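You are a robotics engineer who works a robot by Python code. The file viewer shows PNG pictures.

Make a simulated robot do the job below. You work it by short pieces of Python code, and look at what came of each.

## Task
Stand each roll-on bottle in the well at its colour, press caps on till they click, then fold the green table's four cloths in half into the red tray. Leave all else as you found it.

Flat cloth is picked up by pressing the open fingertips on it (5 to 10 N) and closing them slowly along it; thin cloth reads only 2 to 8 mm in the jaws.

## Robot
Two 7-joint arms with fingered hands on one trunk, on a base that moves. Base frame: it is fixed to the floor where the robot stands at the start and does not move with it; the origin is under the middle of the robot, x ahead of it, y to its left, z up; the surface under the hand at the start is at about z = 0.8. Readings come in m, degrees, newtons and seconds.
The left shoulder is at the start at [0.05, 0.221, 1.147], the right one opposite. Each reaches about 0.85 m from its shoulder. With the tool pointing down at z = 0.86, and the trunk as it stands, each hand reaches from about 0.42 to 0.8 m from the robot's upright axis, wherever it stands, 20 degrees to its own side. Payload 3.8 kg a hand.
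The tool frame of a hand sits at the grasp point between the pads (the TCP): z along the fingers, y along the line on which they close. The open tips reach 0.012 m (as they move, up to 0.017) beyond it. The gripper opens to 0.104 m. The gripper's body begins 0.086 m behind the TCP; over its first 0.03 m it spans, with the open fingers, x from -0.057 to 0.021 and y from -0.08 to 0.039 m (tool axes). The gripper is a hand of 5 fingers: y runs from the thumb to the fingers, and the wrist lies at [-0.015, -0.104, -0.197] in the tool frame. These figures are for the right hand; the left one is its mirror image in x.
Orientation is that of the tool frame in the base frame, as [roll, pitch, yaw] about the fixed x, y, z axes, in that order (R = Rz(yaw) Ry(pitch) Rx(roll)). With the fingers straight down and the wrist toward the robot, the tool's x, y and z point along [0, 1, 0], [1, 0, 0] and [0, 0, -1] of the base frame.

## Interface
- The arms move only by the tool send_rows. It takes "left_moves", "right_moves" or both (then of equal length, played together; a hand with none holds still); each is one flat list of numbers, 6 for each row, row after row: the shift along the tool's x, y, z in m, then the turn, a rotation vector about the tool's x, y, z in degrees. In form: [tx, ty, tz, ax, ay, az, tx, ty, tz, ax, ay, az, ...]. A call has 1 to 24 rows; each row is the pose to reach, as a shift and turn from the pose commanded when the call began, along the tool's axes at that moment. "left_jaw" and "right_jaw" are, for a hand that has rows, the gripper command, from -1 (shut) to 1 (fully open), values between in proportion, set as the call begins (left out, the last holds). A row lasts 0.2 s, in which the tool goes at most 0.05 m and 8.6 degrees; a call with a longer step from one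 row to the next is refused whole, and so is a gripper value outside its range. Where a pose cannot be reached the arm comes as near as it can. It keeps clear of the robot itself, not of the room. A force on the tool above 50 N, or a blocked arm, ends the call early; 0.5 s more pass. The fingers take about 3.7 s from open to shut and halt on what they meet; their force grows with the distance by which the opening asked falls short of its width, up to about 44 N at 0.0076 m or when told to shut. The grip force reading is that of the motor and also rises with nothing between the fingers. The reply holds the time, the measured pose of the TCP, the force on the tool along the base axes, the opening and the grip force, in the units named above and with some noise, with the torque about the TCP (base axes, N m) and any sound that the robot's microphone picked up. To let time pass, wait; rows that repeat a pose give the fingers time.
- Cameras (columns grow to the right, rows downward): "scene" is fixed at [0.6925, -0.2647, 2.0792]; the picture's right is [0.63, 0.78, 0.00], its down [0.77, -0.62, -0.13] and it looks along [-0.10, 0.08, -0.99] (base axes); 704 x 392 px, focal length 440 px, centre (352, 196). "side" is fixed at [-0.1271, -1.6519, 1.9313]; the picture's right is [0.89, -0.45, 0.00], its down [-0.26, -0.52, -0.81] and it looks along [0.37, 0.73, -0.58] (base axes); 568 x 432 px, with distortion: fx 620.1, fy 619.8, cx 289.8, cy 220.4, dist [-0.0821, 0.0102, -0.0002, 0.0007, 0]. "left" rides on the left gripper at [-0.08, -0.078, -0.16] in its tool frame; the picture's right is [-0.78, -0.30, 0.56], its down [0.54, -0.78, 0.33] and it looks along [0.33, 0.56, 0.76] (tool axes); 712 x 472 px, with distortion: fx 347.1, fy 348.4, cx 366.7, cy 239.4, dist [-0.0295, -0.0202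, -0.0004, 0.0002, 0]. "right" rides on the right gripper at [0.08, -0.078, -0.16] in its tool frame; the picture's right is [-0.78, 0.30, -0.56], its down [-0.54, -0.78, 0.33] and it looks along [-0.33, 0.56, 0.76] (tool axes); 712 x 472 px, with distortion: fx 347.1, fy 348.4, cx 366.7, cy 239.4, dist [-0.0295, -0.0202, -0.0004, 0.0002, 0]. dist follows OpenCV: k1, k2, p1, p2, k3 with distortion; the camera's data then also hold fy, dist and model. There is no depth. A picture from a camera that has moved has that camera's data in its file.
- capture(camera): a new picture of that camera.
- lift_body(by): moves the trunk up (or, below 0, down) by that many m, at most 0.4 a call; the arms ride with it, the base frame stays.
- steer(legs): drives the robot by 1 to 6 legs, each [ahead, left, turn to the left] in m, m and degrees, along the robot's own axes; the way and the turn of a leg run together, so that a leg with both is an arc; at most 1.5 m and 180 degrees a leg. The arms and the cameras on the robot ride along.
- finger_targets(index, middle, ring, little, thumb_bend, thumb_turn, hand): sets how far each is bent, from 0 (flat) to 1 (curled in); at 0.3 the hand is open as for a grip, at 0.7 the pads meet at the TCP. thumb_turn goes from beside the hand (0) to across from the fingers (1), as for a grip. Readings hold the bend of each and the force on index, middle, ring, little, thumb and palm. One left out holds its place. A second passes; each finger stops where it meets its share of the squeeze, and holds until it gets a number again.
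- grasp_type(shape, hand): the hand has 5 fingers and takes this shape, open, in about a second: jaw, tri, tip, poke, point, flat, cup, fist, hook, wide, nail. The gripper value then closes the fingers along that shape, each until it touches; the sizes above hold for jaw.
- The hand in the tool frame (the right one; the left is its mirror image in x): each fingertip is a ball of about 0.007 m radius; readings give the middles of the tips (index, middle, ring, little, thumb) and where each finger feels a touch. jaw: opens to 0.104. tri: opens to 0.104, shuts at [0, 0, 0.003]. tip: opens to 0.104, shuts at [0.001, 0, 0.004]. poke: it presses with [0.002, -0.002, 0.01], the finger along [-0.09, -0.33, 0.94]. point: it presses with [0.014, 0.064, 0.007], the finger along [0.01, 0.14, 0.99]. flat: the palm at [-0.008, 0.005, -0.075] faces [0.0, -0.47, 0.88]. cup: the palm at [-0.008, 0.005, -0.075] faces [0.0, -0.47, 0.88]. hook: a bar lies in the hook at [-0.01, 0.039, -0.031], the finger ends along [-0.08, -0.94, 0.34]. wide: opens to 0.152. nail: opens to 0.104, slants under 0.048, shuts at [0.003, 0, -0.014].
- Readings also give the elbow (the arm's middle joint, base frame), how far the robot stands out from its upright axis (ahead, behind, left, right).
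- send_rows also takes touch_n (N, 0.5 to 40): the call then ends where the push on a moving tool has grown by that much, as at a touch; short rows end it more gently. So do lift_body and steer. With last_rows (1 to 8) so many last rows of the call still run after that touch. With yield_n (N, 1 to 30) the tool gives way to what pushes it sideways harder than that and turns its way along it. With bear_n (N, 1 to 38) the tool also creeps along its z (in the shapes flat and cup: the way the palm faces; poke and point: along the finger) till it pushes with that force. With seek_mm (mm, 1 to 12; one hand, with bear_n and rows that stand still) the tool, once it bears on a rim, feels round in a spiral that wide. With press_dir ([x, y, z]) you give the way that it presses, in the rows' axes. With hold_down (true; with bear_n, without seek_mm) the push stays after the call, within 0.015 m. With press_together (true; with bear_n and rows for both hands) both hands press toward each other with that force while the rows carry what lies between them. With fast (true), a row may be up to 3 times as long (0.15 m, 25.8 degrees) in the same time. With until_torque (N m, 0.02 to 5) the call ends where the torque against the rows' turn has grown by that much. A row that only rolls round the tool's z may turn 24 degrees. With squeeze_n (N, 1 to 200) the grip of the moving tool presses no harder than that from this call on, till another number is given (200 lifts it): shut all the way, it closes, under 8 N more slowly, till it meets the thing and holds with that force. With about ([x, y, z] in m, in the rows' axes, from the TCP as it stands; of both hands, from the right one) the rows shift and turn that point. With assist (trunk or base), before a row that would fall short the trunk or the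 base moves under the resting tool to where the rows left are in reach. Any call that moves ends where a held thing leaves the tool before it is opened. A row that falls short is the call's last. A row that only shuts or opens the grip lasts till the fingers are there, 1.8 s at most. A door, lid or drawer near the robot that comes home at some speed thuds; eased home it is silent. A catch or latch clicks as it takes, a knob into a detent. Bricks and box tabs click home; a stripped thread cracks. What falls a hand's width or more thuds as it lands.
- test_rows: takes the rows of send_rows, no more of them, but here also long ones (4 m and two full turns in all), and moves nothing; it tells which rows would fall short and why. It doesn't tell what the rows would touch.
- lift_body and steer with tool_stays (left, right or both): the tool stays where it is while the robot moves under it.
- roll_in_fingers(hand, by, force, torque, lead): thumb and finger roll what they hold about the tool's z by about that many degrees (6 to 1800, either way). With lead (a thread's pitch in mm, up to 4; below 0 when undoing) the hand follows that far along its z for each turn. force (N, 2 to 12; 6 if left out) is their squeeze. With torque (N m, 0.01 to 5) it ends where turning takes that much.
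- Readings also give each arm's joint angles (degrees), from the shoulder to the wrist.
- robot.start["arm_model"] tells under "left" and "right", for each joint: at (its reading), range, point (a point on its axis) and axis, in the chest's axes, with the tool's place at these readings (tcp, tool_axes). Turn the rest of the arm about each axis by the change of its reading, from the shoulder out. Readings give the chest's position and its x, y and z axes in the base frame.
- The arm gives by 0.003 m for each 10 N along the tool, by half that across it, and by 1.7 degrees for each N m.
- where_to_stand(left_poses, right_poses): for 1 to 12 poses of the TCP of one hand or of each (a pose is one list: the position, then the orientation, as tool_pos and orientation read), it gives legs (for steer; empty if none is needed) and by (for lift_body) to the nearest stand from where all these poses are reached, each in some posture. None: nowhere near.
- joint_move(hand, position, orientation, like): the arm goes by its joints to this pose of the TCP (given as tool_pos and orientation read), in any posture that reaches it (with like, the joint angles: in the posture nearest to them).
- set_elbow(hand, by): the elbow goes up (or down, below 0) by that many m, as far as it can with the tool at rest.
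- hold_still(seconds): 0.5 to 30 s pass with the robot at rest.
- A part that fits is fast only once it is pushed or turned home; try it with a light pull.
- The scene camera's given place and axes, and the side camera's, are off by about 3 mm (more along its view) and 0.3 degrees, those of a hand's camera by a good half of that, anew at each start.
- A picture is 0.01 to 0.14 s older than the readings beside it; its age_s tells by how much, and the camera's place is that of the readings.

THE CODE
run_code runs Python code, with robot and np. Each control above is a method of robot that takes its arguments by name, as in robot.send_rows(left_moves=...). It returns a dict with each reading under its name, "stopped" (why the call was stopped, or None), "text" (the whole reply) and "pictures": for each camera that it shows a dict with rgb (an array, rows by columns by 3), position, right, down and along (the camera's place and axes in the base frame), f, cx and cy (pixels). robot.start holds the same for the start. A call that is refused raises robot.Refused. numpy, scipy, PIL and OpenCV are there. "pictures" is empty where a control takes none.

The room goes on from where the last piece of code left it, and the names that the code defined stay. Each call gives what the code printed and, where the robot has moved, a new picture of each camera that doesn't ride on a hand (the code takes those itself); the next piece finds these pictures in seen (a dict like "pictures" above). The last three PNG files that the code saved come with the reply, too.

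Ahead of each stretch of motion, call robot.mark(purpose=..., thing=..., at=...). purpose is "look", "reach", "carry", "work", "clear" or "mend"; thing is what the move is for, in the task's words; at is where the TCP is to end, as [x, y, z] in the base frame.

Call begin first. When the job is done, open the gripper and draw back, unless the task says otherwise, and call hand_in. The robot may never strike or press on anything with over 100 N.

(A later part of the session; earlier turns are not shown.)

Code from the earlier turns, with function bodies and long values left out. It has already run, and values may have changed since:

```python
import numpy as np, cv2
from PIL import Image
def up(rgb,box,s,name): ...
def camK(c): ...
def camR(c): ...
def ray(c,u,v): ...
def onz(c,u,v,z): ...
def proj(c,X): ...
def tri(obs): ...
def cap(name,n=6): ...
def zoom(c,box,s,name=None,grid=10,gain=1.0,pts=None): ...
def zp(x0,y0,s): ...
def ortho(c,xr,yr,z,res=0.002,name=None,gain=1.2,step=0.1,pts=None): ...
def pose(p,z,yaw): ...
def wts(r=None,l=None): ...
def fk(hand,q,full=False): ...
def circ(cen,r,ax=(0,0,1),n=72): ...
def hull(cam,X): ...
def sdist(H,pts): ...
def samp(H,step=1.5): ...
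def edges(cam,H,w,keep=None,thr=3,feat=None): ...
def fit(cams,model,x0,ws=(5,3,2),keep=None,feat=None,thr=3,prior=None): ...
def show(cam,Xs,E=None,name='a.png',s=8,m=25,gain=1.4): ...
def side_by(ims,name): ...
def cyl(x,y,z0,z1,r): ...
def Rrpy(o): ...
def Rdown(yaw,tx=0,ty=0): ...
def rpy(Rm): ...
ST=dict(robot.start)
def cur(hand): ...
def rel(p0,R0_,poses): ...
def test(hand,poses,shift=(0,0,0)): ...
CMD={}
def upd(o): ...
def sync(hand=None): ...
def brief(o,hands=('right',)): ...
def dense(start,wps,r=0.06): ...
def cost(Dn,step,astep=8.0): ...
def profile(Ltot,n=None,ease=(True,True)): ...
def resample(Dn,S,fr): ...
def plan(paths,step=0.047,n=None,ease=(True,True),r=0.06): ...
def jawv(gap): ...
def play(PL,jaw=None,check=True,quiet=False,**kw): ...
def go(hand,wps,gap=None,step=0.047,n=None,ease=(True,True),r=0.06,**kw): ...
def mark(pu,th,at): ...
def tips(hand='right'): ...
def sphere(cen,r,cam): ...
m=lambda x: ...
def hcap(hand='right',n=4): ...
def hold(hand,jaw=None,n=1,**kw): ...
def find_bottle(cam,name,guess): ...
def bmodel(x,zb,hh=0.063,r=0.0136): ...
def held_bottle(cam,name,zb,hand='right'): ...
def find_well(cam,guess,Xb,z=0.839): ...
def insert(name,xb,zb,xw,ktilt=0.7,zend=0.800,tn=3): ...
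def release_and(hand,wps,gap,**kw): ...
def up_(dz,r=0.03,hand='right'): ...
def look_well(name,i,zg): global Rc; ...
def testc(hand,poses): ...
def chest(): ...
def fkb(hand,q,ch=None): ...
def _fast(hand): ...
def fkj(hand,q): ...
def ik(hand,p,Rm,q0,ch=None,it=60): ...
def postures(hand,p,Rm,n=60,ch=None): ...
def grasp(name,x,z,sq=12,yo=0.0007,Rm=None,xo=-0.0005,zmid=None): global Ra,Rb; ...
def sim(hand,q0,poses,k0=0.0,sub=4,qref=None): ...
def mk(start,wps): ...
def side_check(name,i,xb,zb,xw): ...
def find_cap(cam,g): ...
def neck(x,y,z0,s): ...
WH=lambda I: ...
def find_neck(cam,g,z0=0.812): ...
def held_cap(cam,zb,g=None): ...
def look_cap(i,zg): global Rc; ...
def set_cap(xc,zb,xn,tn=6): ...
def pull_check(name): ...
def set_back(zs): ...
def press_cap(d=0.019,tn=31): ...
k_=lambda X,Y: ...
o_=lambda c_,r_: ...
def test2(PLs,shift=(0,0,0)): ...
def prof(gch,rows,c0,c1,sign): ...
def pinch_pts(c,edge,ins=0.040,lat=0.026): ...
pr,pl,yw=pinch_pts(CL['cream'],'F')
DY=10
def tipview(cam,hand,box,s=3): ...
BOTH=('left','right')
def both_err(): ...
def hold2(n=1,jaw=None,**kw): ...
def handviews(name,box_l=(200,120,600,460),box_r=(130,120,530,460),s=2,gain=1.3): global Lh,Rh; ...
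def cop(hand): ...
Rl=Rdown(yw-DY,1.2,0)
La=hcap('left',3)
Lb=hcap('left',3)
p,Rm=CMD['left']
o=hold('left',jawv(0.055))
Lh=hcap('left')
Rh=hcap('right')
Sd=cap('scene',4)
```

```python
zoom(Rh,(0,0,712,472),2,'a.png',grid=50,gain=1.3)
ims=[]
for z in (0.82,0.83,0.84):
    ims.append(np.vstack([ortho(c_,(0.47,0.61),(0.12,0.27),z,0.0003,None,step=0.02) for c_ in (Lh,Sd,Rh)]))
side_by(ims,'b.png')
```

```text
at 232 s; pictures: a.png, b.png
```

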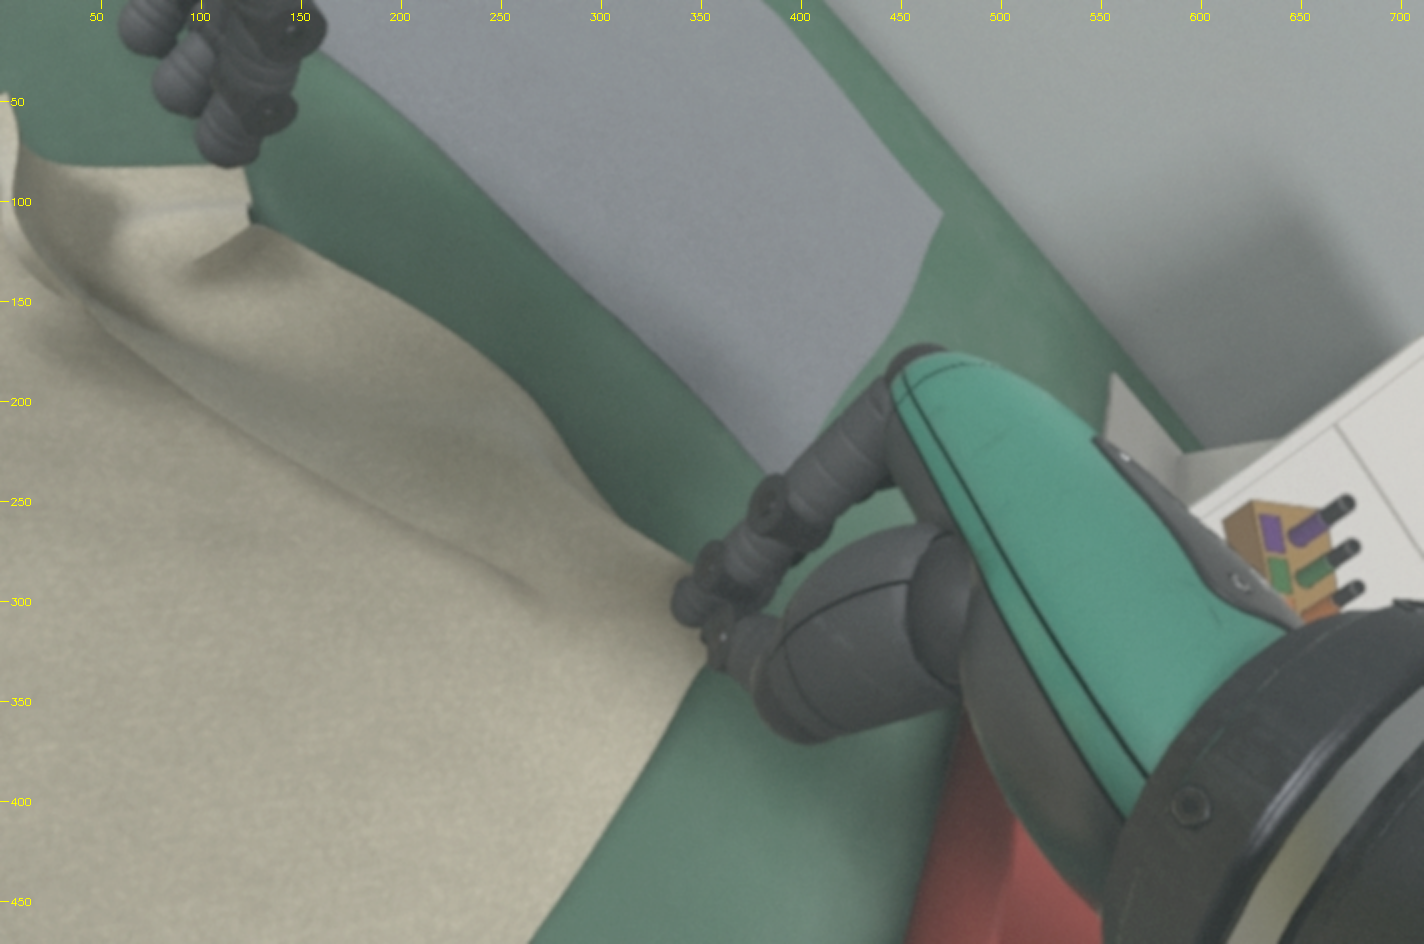

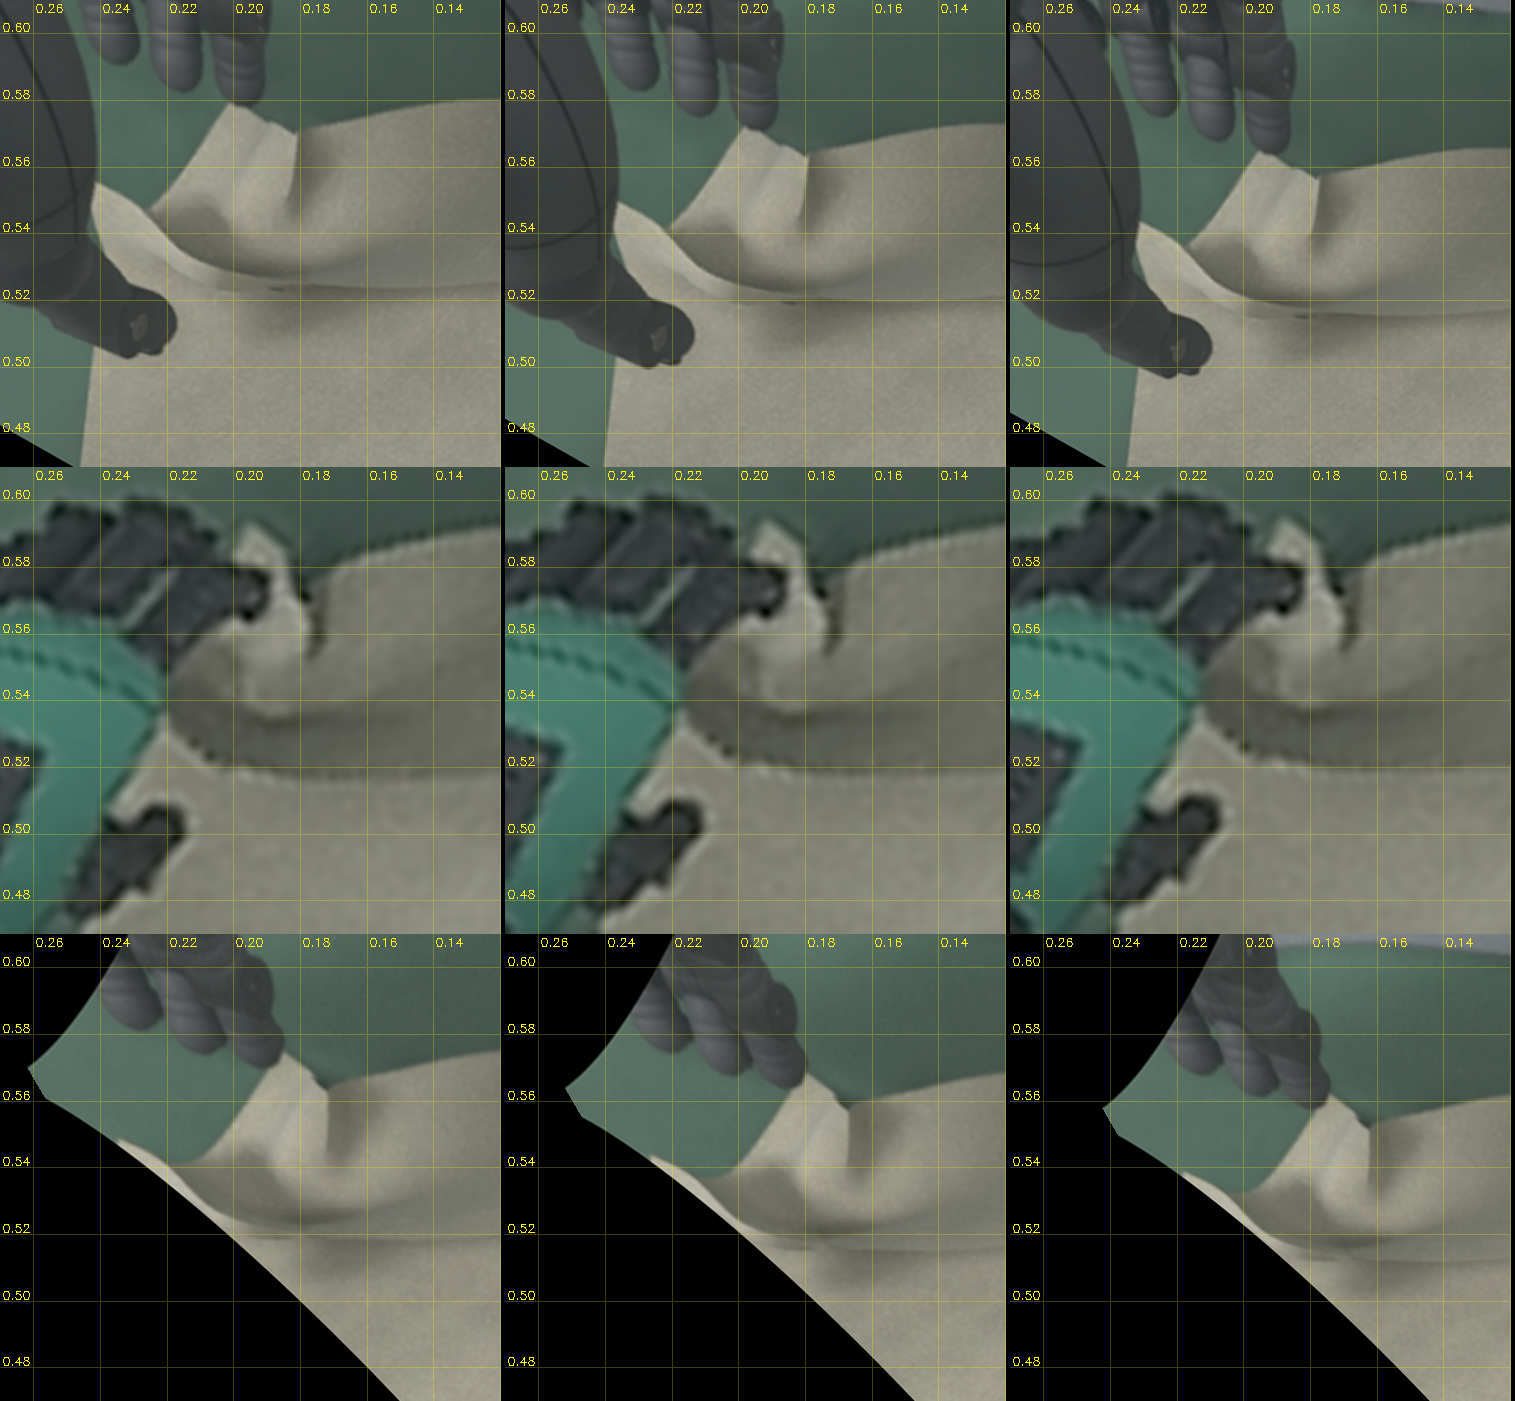

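```python
Rl=Rdown(75,0,0)
mark('mend','cream cloth',[0.529,0.208,0.819])
o=go('left',[([0.529,0.208,0.838],Rl,0.004),([0.529,0.208,0.819],Rl)],gap=0.046,n=5,quiet=True)
La=hcap('left',3)
o=hold('left',-1,n=3,squeeze_n=10);print(o['left_fingertips'])
Lb=hcap('left',3)
side_by([zoom(La,(250,180,520,420),3,gain=1.3,grid=50),zoom(Lb,(250,180,520,420),3,gain=1.3,grid=50)],'a.png')
```

```text
t=236.9 stopped=None
 left pos [0.5285 0.2085 0.8181] ori [-179.9    0.    75. ] F [1.1, -1.0, 2.3] T [0.01, 0.03, -0.04] gap 0.0000 grip 9.9 ff [0.0, 0.0, 0.0, 0.0, 0.1, 0.0] elbow [0.2321, 0.502, 1.087]
  left joints allow a turn about the tool's z of: [220.0, -110.0]
[[-0.0071, 0.0027, 0.0038], [0.0101, 0.0019, 0.0055], [0.0286, -0.0001, 0.0004], [0.0423, 0.0021, -0.0112], [-0.0008, -0.0101, 0.0037]]
at 237 s; pictures: scene, side, a.png
```

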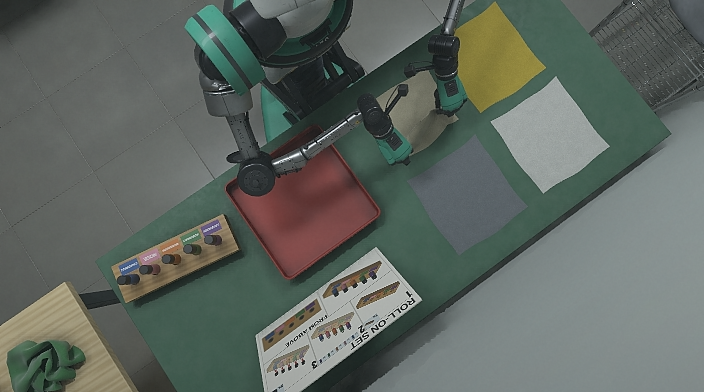

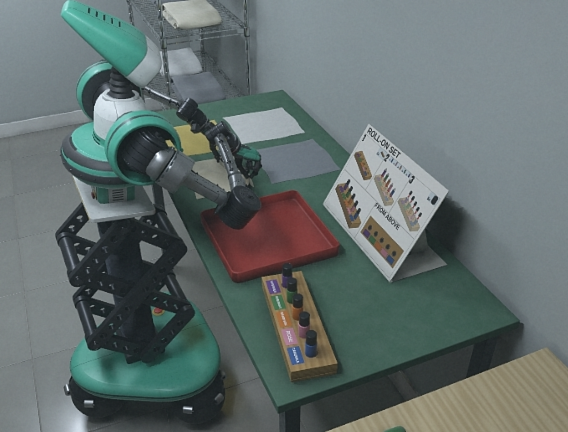

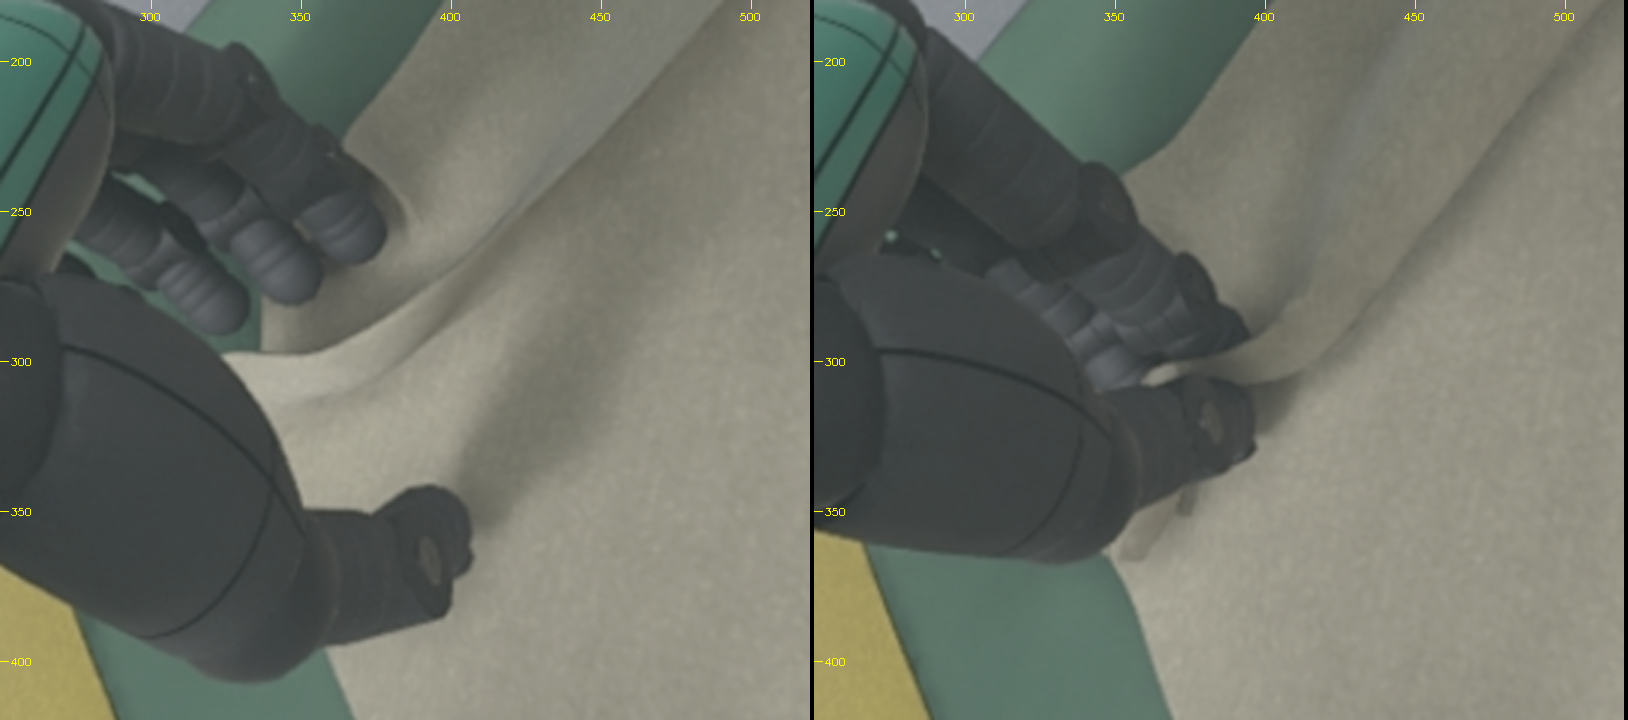

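```python
mark('carry','cream cloth',[0.548,0.018,0.90])
o=play(plan({'left':[([0.535,0.206,0.875],CMD['left'][1])],'right':[([0.548,0.018,0.895],CMD['right'][1])]},step=0.014))
handviews('a.png',(200,60,712,472),(0,60,512,472))
Dd=cap('side',4); zoom(Dd,(140,90,330,230),6,'b.png',gain=1.3)
```

```text
t=238.7 stopped=None
 left pos [0.5337 0.2068 0.8729] ori [-179.8    0.1   75.1] F [0.4, 0.2, -0.2] T [-0.04, 0.05, -0.05] gap 0.0000 grip 9.3 ff [0.0, 0.0, 0.0, 0.0, 0.0, 0.0] elbow [0.2331, 0.5039, 1.1021]
 right pos [0.5482 0.0182 0.8948] ori [179.9  -0.1  95.7] F [0.2, 0.3, -0.3] T [-0.03, 0.01, -0.01] gap 0.0043 grip 14.8 ff [0.0, 0.1, 0.0, 0.0, 0.0, 0.0] elbow [0.3949, -0.315, 0.9849]
  left joints allow a turn about the tool's z of: [220.0, -110.0] | right joints allow a turn about the tool's z of: [20.0, -240.0]
at 239 s; pictures: scene, side, b.png
```

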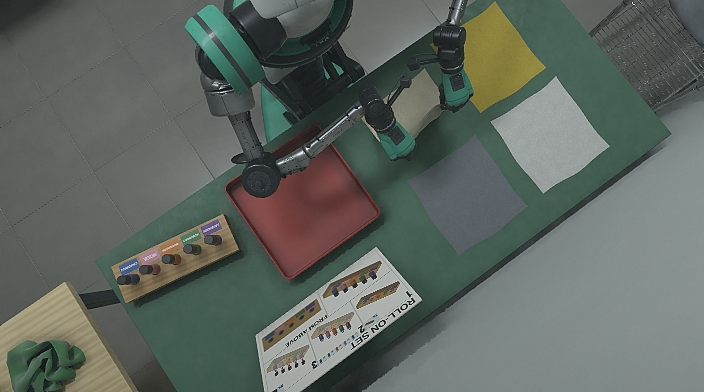

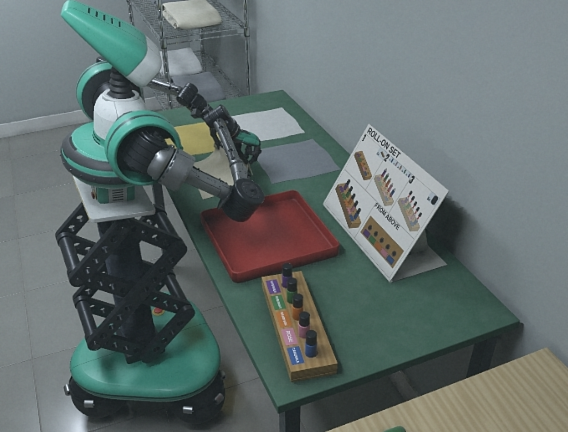

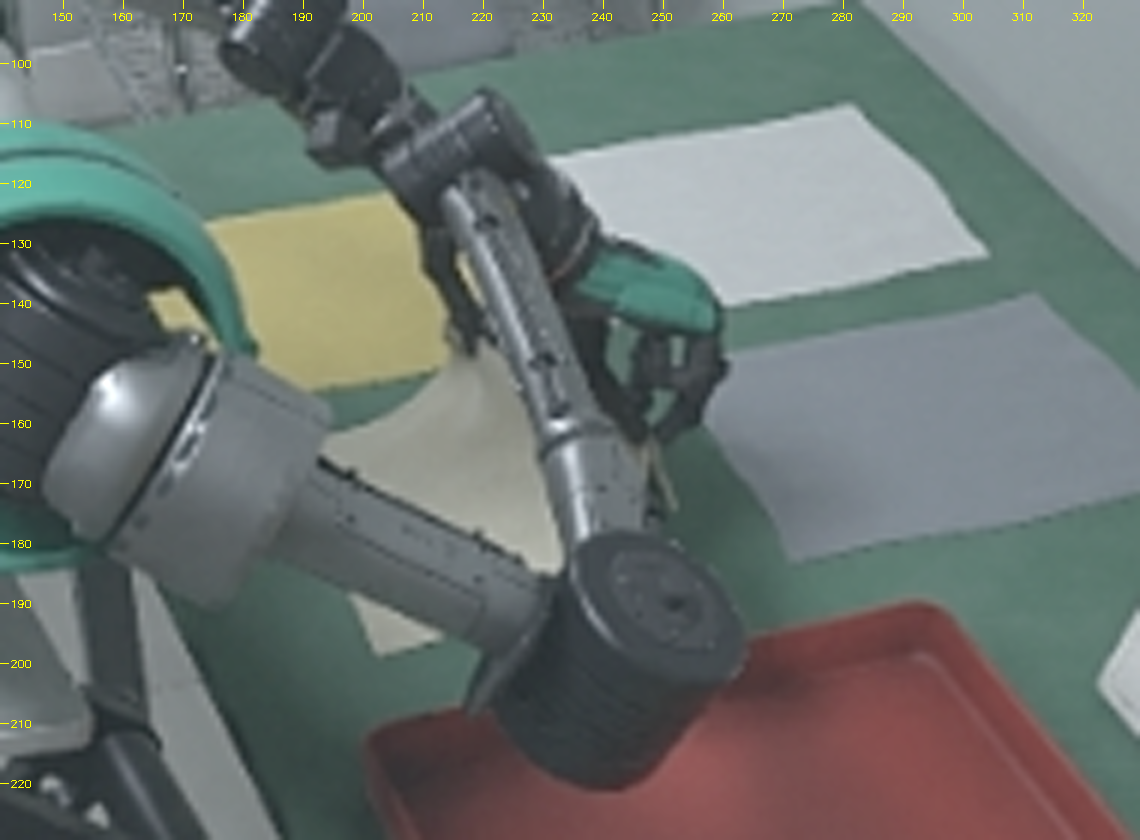

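```python
YT=87.6
Rr,Rl=Rdown(YT+DY+2),Rdown(YT-DY-2)
PL=plan({'right':[([0.58,0.018,1.06],Rr,0.07),([0.70,-0.094,1.085],Rr)],'left':[([0.58,0.207,1.035],Rl,0.07),([0.708,0.095,1.058],Rl)]},step=0.025)
mark('carry','cream cloth',[0.70,-0.094,1.085])
o=play(PL)
handviews('a.png',(250,60,712,472),(0,60,462,472))
Dd=cap('side',4); zoom(Dd,(180,60,370,230),6,'b.png',gain=1.3)
```

```text
t=242.7 stopped=None
 right pos [ 0.7003 -0.0937  1.0848] ori [179.9  -0.1  99.3] F [0.3, 0.3, -0.4] T [-0.03, 0.02, -0.01] gap 0.0043 grip 14.6 ff [0.0, 0.1, 0.0, 0.1, 0.0, 0.0] elbow [0.4298, -0.353, 1.114]
 left pos [0.7084 0.0961 1.0553] ori [-179.7    0.1   75.5] F [0.3, 0.2, -0.3] T [-0.04, 0.02, -0.04] gap 0.0000 grip 9.7 ff [0.1, 0.0, 0.1, 0.0, 0.0, 0.0] elbow [0.424, 0.363, 1.1051]
  left joints allow a turn about the tool's z of: [110.0, -120.0] | right joints allow a turn about the tool's z of: [120.0, -110.0]
at 244 s; pictures: scene, side, a.png, b.png
```

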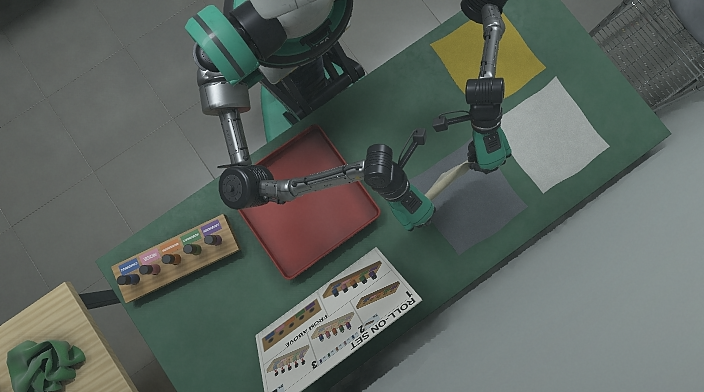

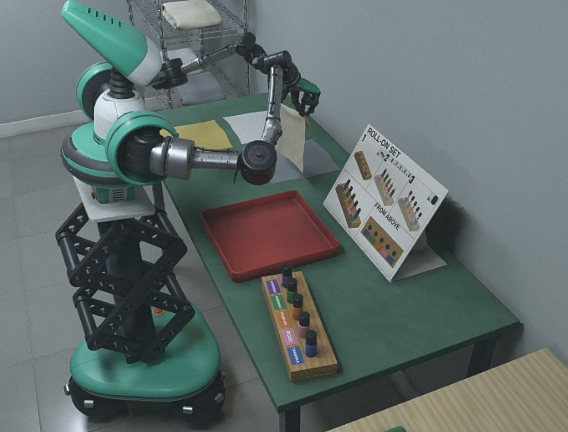

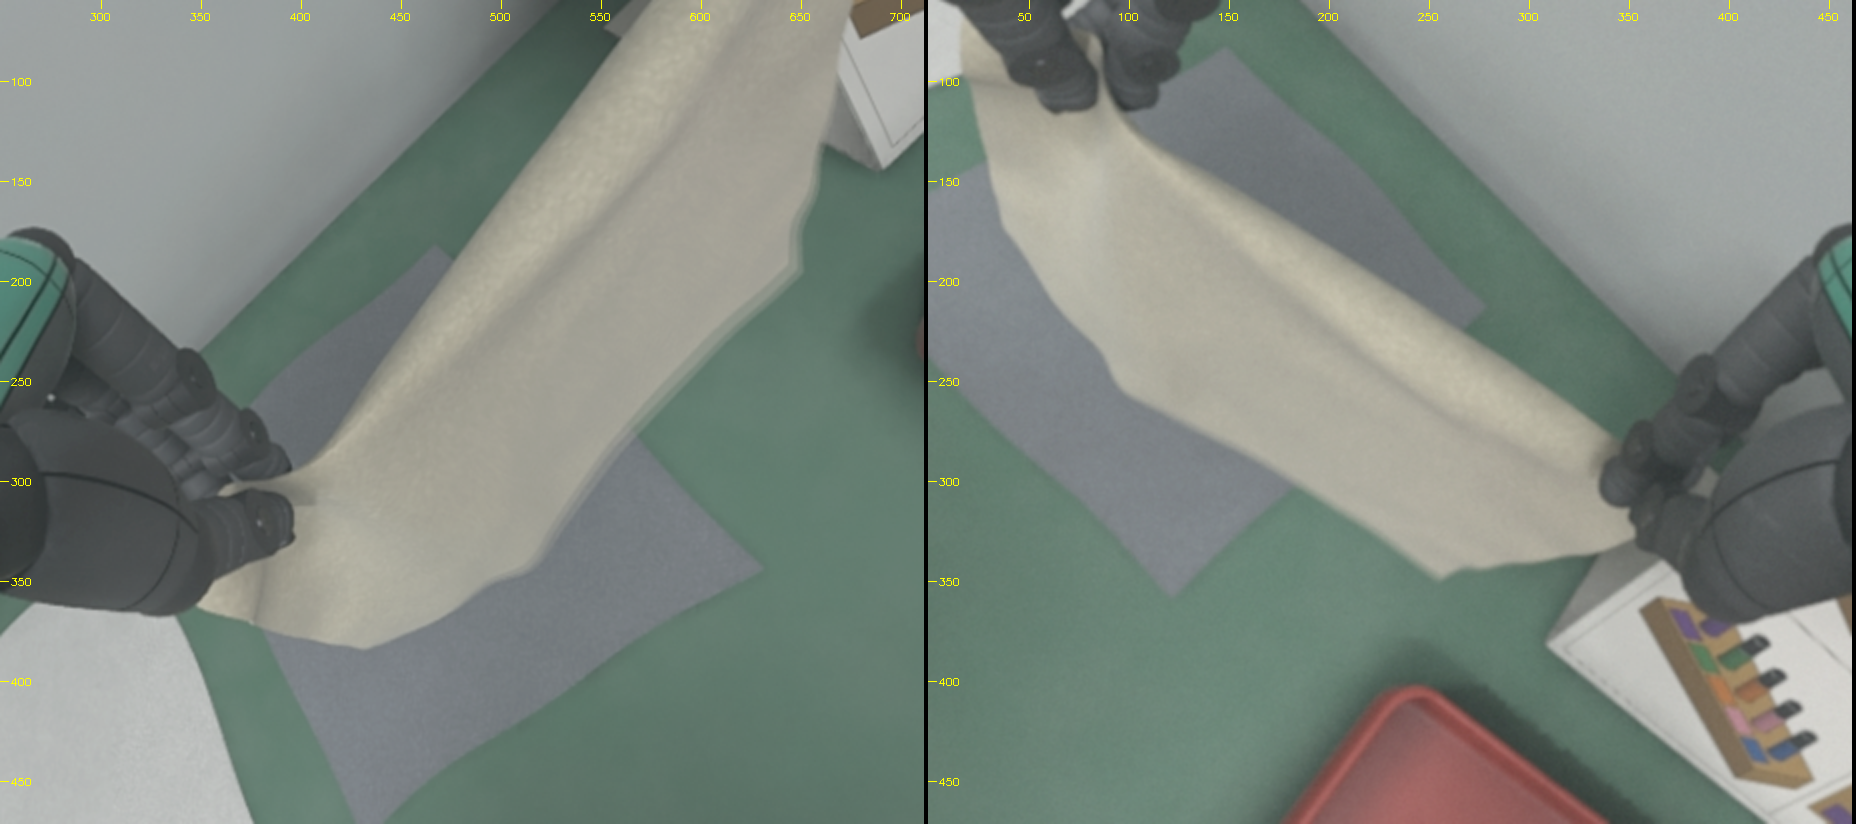

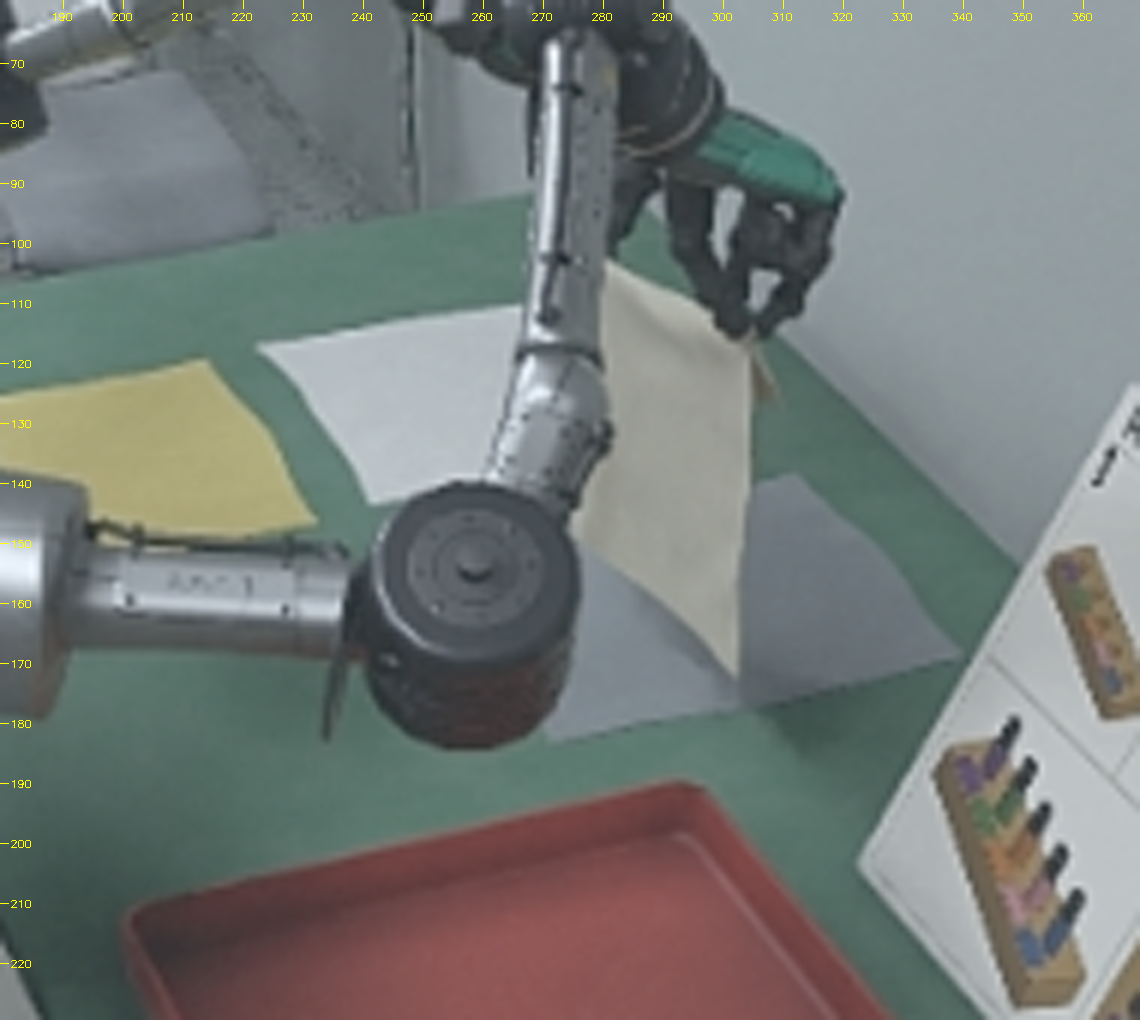

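```python
print('RB',*tri([(Lh,648,195),(Rh,257,349),(Dd,302.5,173)]))
print('LB',*tri([(Lh,515,343),(Rh,98,255)]))
print('flap R',*tri([(Dd,309,127),(Rh,*proj(Rh,[0.715,-0.115,1.04])[0])]))
print(ST['robot x, y, heading'])
```

```text
RB [ 0.6983 -0.1024  0.8735] [2.8, 3.0, 0.6]
LB [0.6906 0.0747 0.8284] [0.3, 0.3]
flap R [ 0.7129 -0.1133  1.0441] [0.0, 0.0]
[0.1218, 0.0011, -0.1]
at 244 s; pictures: none, as the robot has not moved
```

```python
Lh=hcap('left',2);Rh=hcap('right',2);Sd=cap('scene',3);Dd=cap('side',3)
print('RB two',*tri([(Lh,648,195),(Rh,257,349)]))
def onx(c,u,v,X):
    oo,dd=ray(c,u,v); return oo+dd*(X-oo[0])/dd[0]
for uv in [(302.5,173),(290,159.5),(277,150)]: print(uv,[onx(Dd,*uv,X) for X in (0.69,0.70,0.71)])
for z in (0.83,0.85,0.87,0.89):
    X=onz(Lh,515,343,z); print(z,X,proj(Rh,X),proj(Sd,X),proj(Dd,X))
side_by([zoom(Sd,(400,130,510,240),7,gain=1.3),zoom(Lh,(400,150,712,420),3,gain=1.3,grid=20)],'a.png')
```

```text
RB two [ 0.7059 -0.1119  0.8425] [0.5, 0.5]
(302.5, 173) [array([ 0.69  , -0.1171,  0.8841]), array([ 0.7   , -0.0983,  0.8713]), array([ 0.71  , -0.0795,  0.8585])]
(290, 159.5) [array([ 0.69  , -0.0262,  0.8882]), array([ 0.7   , -0.0063,  0.8754]), array([0.71  , 0.0136, 0.8626])]
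(277, 150) [array([0.69  , 0.0752, 0.8745]), array([0.7   , 0.0963, 0.8615]), array([0.71  , 0.1175, 0.8486])]
0.83 [0.6906 0.0746 0.83  ] [[ 98.286  254.4033]] [[443.2704 178.5079]] [[277.3763 161.0674]]
0.85 [0.6866 0.0727 0.85  ] [[ 95.5145 252.379 ]] [[443.2873 176.6482]] [[276.5235 156.6322]]
0.87 [0.6826 0.0708 0.87  ] [[ 92.4432 250.1301]] [[443.3047 174.7292]] [[275.6597 152.1394]]
0.89 [0.6786 0.0688 0.89  ] [[ 89.0211 247.6173]] [[443.3226 172.748 ]] [[274.7848 147.5881]]
at 244 s; pictures: a.png
```

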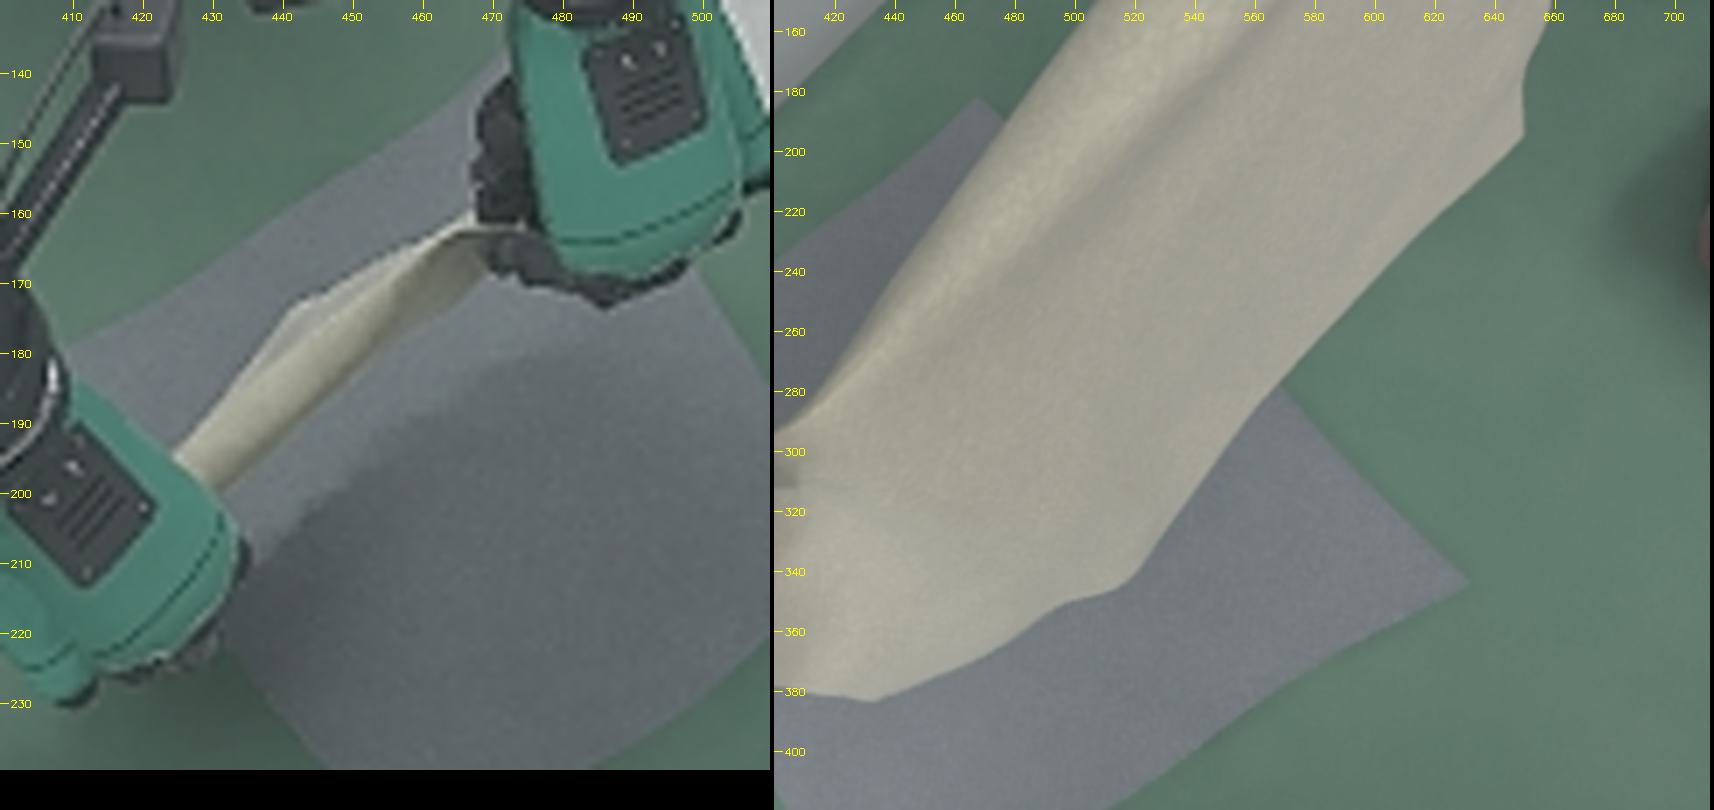

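```python
def drive_to(x,y,hd=0.0):
    rx,ry,rh=ST['robot x, y, heading']; d=np.array([x-rx,y-ry]); c_,s_=np.cos(np.radians(rh)),np.sin(np.radians(rh))
    old={h_:(CMD[h_],cur(h_)) for h_ in BOTH}
    o=upd(robot.steer(legs=[[float(c_*d[0]+s_*d[1]),float(-s_*d[0]+c_*d[1]),0.0]]))
    for h_ in BOTH:
        (cp_,cR),(mp,mR)=old[h_]; p,Rm=cur(h_); CMD[h_]=(p+(cp_-mp),Rm@mR.T@cR)
    brief(o,BOTH);print(o['robot x, y, heading']);return o
mark('carry','cream cloth',[0.62,-0.378,1.085])
o=drive_to(0.042,-0.283)
robot.hold_still(seconds=0.5) if False else None
handviews('a.png',(250,60,712,472),(0,60,462,472))
Dd=cap('side',3);Sd=cap('scene',3); side_by([zoom(Dd,(200,120,370,290),5,gain=1.3),zoom(Sd,(220,115,400,290),5,gain=1.3)],'b.png')
```

```text
t=246.4 stopped=None
 left pos [ 0.6287 -0.1793  1.0549] ori [-179.7    0.1   75.8] F [0.5, 0.2, -0.2] T [-0.03, 0.06, -0.03] gap 0.0000 grip 10.0 ff [0.0, 0.0, 0.0, 0.1, 0.0, 0.1] elbow [0.342, 0.0839, 1.105]
 right pos [ 0.6211 -0.3687  1.0843] ori [180.    0.   99.6] F [0.2, 0.4, -0.4] T [-0.04, -0.01, -0.01] gap 0.0043 grip 15.0 ff [0.0, 0.0, 0.0, 0.0, 0.1, 0.0] elbow [0.353, -0.6312, 1.1131]
[0.041, -0.2811, 0.4]
at 248 s; pictures: scene, side, a.png, b.png
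```

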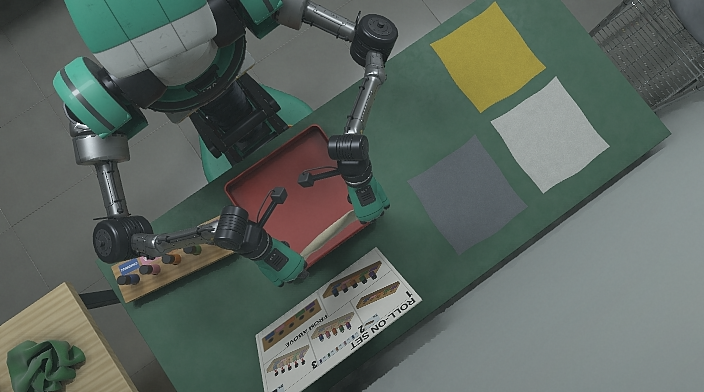

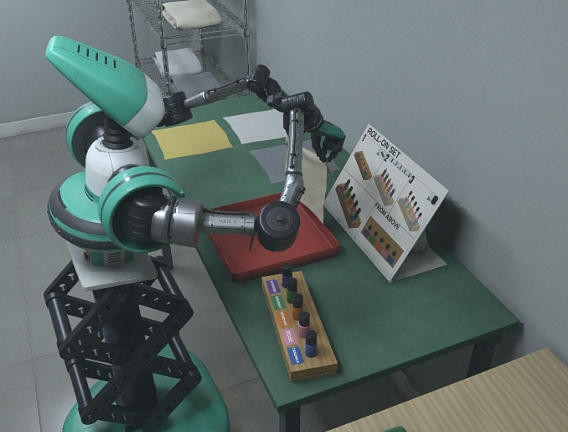

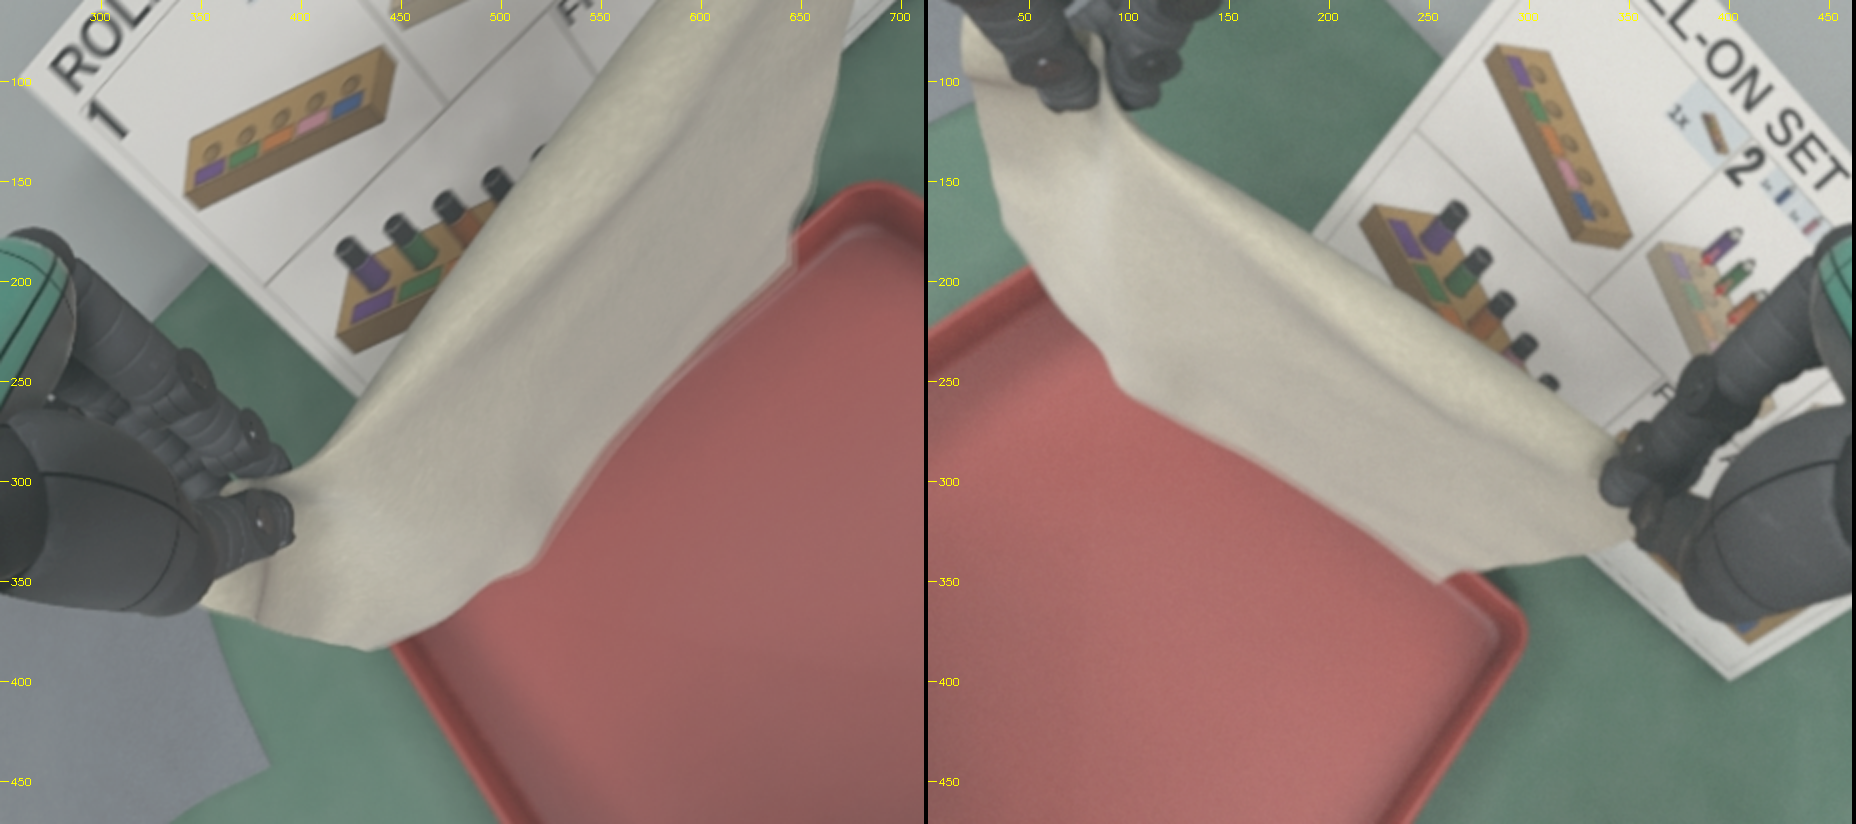

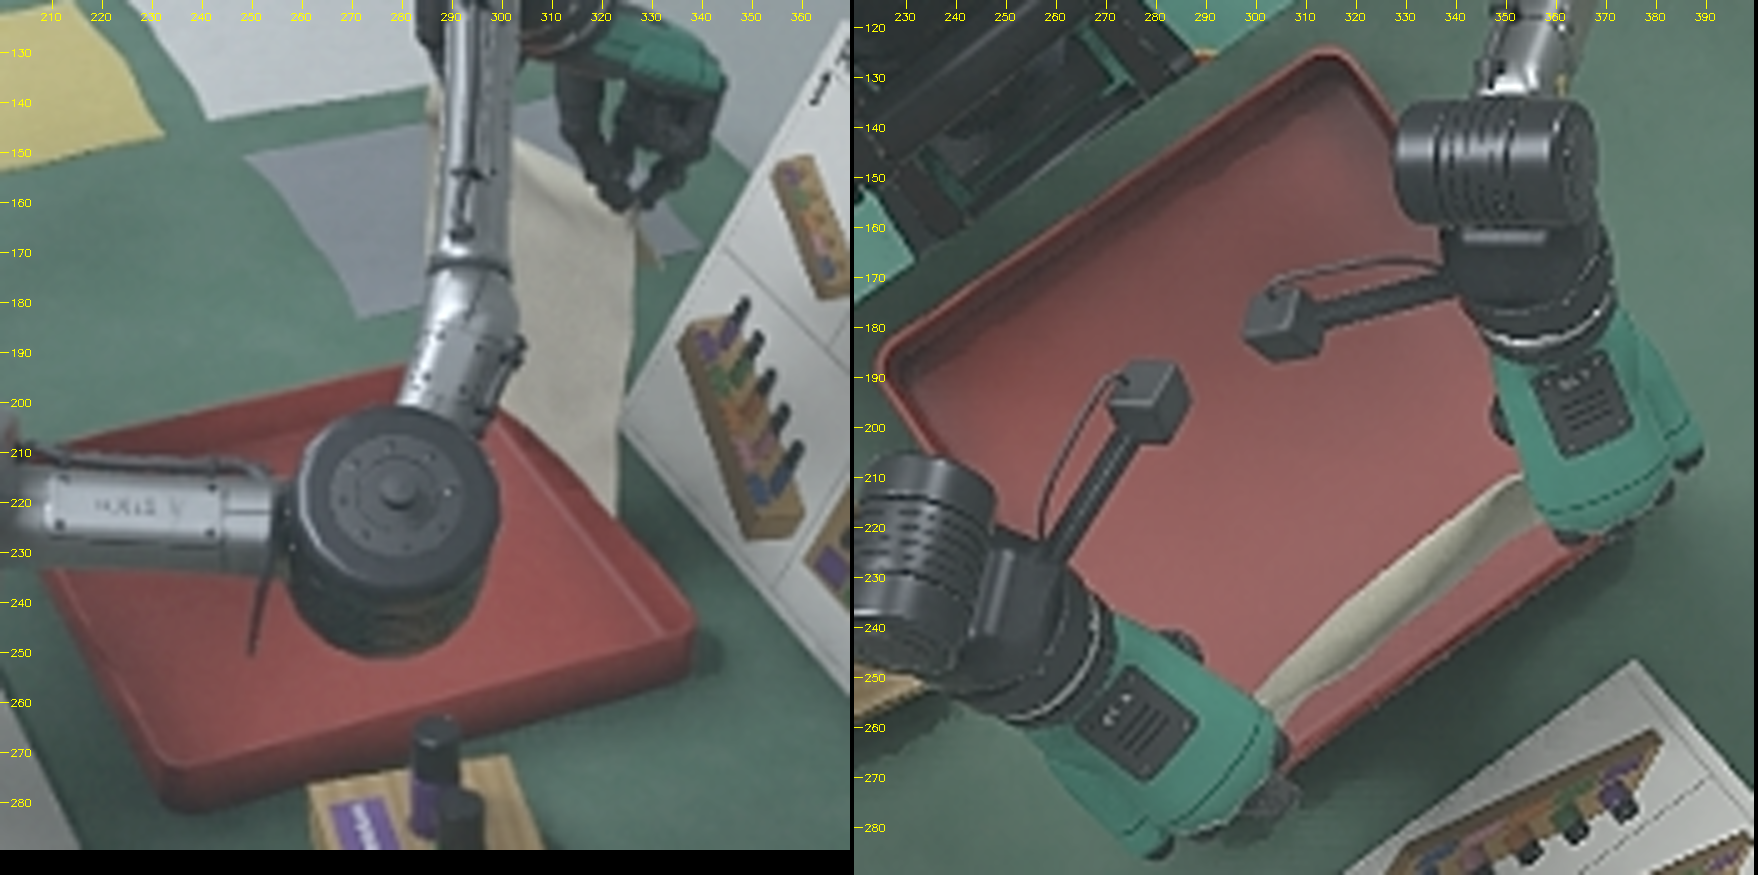

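```python
for z in (0.86,0.88): print(onz(Lh,434,384,z),onz(Rh,38,172,z))
dL=np.array([0.008,0.19,-0.029])
Rr,Rl=Rdown(YT+12),Rdown(YT-12)
def both_path(wr,dL=dL,Rr_=None,Rl_=None,**kw):
    Rr_=CMD['right'][1] if Rr_ is None else Rr_; Rl_=CMD['left'][1] if Rl_ is None else Rl_
    return plan({'right':[(np.array(w[:3]),Rr_,*w[3:]) for w in wr],'left':[(np.array(w[:3])+dL,Rl_,*w[3:]) for w in wr]},**kw)
PL=both_path([(0.632,-0.390,1.025,0.02),(0.505,-0.385,0.905)],Rr_=Rr,Rl_=Rl,step=0.016)
ext=PL['right']+[(np.array([0.55,-0.387,0.88]),Rr),(np.array([0.585,-0.388,0.825]),Rr)]
for q,e_,er in sim('right',ST['right_joint angles'],ext,0.001)[::3]+sim('right',ST['right_joint angles'],ext,0.001)[-1:]: print(q.round(),e_.round(3))
mark('work','cream cloth',[0.505,-0.385,0.905])
o=play(PL)
handviews('a.png',(250,0,712,412),(0,0,462,412))
Dd=cap('side',3);Sd=cap('scene',3); side_by([zoom(Dd,(200,120,370,290),5,gain=1.3),ortho(Sd,(0.3,0.68),(-0.48,-0.08),0.806,0.00045,None,step=0.05)],'b.png')
```

```text
[ 0.6252 -0.1173  0.86  ] [ 0.6276 -0.1173  0.86  ]
[ 0.62   -0.1242  0.88  ] [ 0.6225 -0.1272  0.88  ]
[ 86.  32. -53.  96.  54. -94.  41.] [ 0.351 -0.632  1.109]
[ 80.  35. -53.  98.  52. -90.  40.] [ 0.339 -0.645  1.086]
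[ 74.  39. -53. 106.  50. -89.  43.] [ 0.322 -0.662  1.065]
[ 68.  42. -53. 114.  47. -88.  47.] [ 0.303 -0.677  1.047]
[ 62.  46. -54. 122.  43. -87.  51.] [ 0.283 -0.691  1.032]
[ 57.  48. -55. 127.  39. -86.  55.] [ 0.264 -0.701  1.021]
[ 54.  41. -59. 106.  33. -71.  48.] [ 0.274 -0.672  0.994]
[ 54.  41. -59. 106.  33. -71.  48.] [ 0.274 -0.672  0.994]
t=252.0 stopped=None
 right pos [ 0.5053 -0.3854  0.9047] ori [-179.9   -0.2   99.2] F [0.0, 0.3, -0.3] T [-0.03, 0.0, -0.01] gap 0.0043 grip 14.9 ff [0.1, 0.0, 0.1, 0.0, 0.0, 0.0] elbow [0.2659, -0.7081, 1.033]
 left pos [ 0.5114 -0.1956  0.8742] ori [-179.3    0.1   75.5] F [0.3, 0.1, -0.2] T [-0.03, 0.01, -0.03] gap 0.0000 grip 10.2 ff [0.0, 0.1, 0.0, 0.1, 0.1, 0.0] elbow [0.2709, 0.137, 1.026]
  left joints allow a turn about the tool's z of: [220.0, -110.0] | right joints allow a turn about the tool's z of: [110.0, -220.0]
at 252 s; pictures: scene, side, a.png, b.png
```

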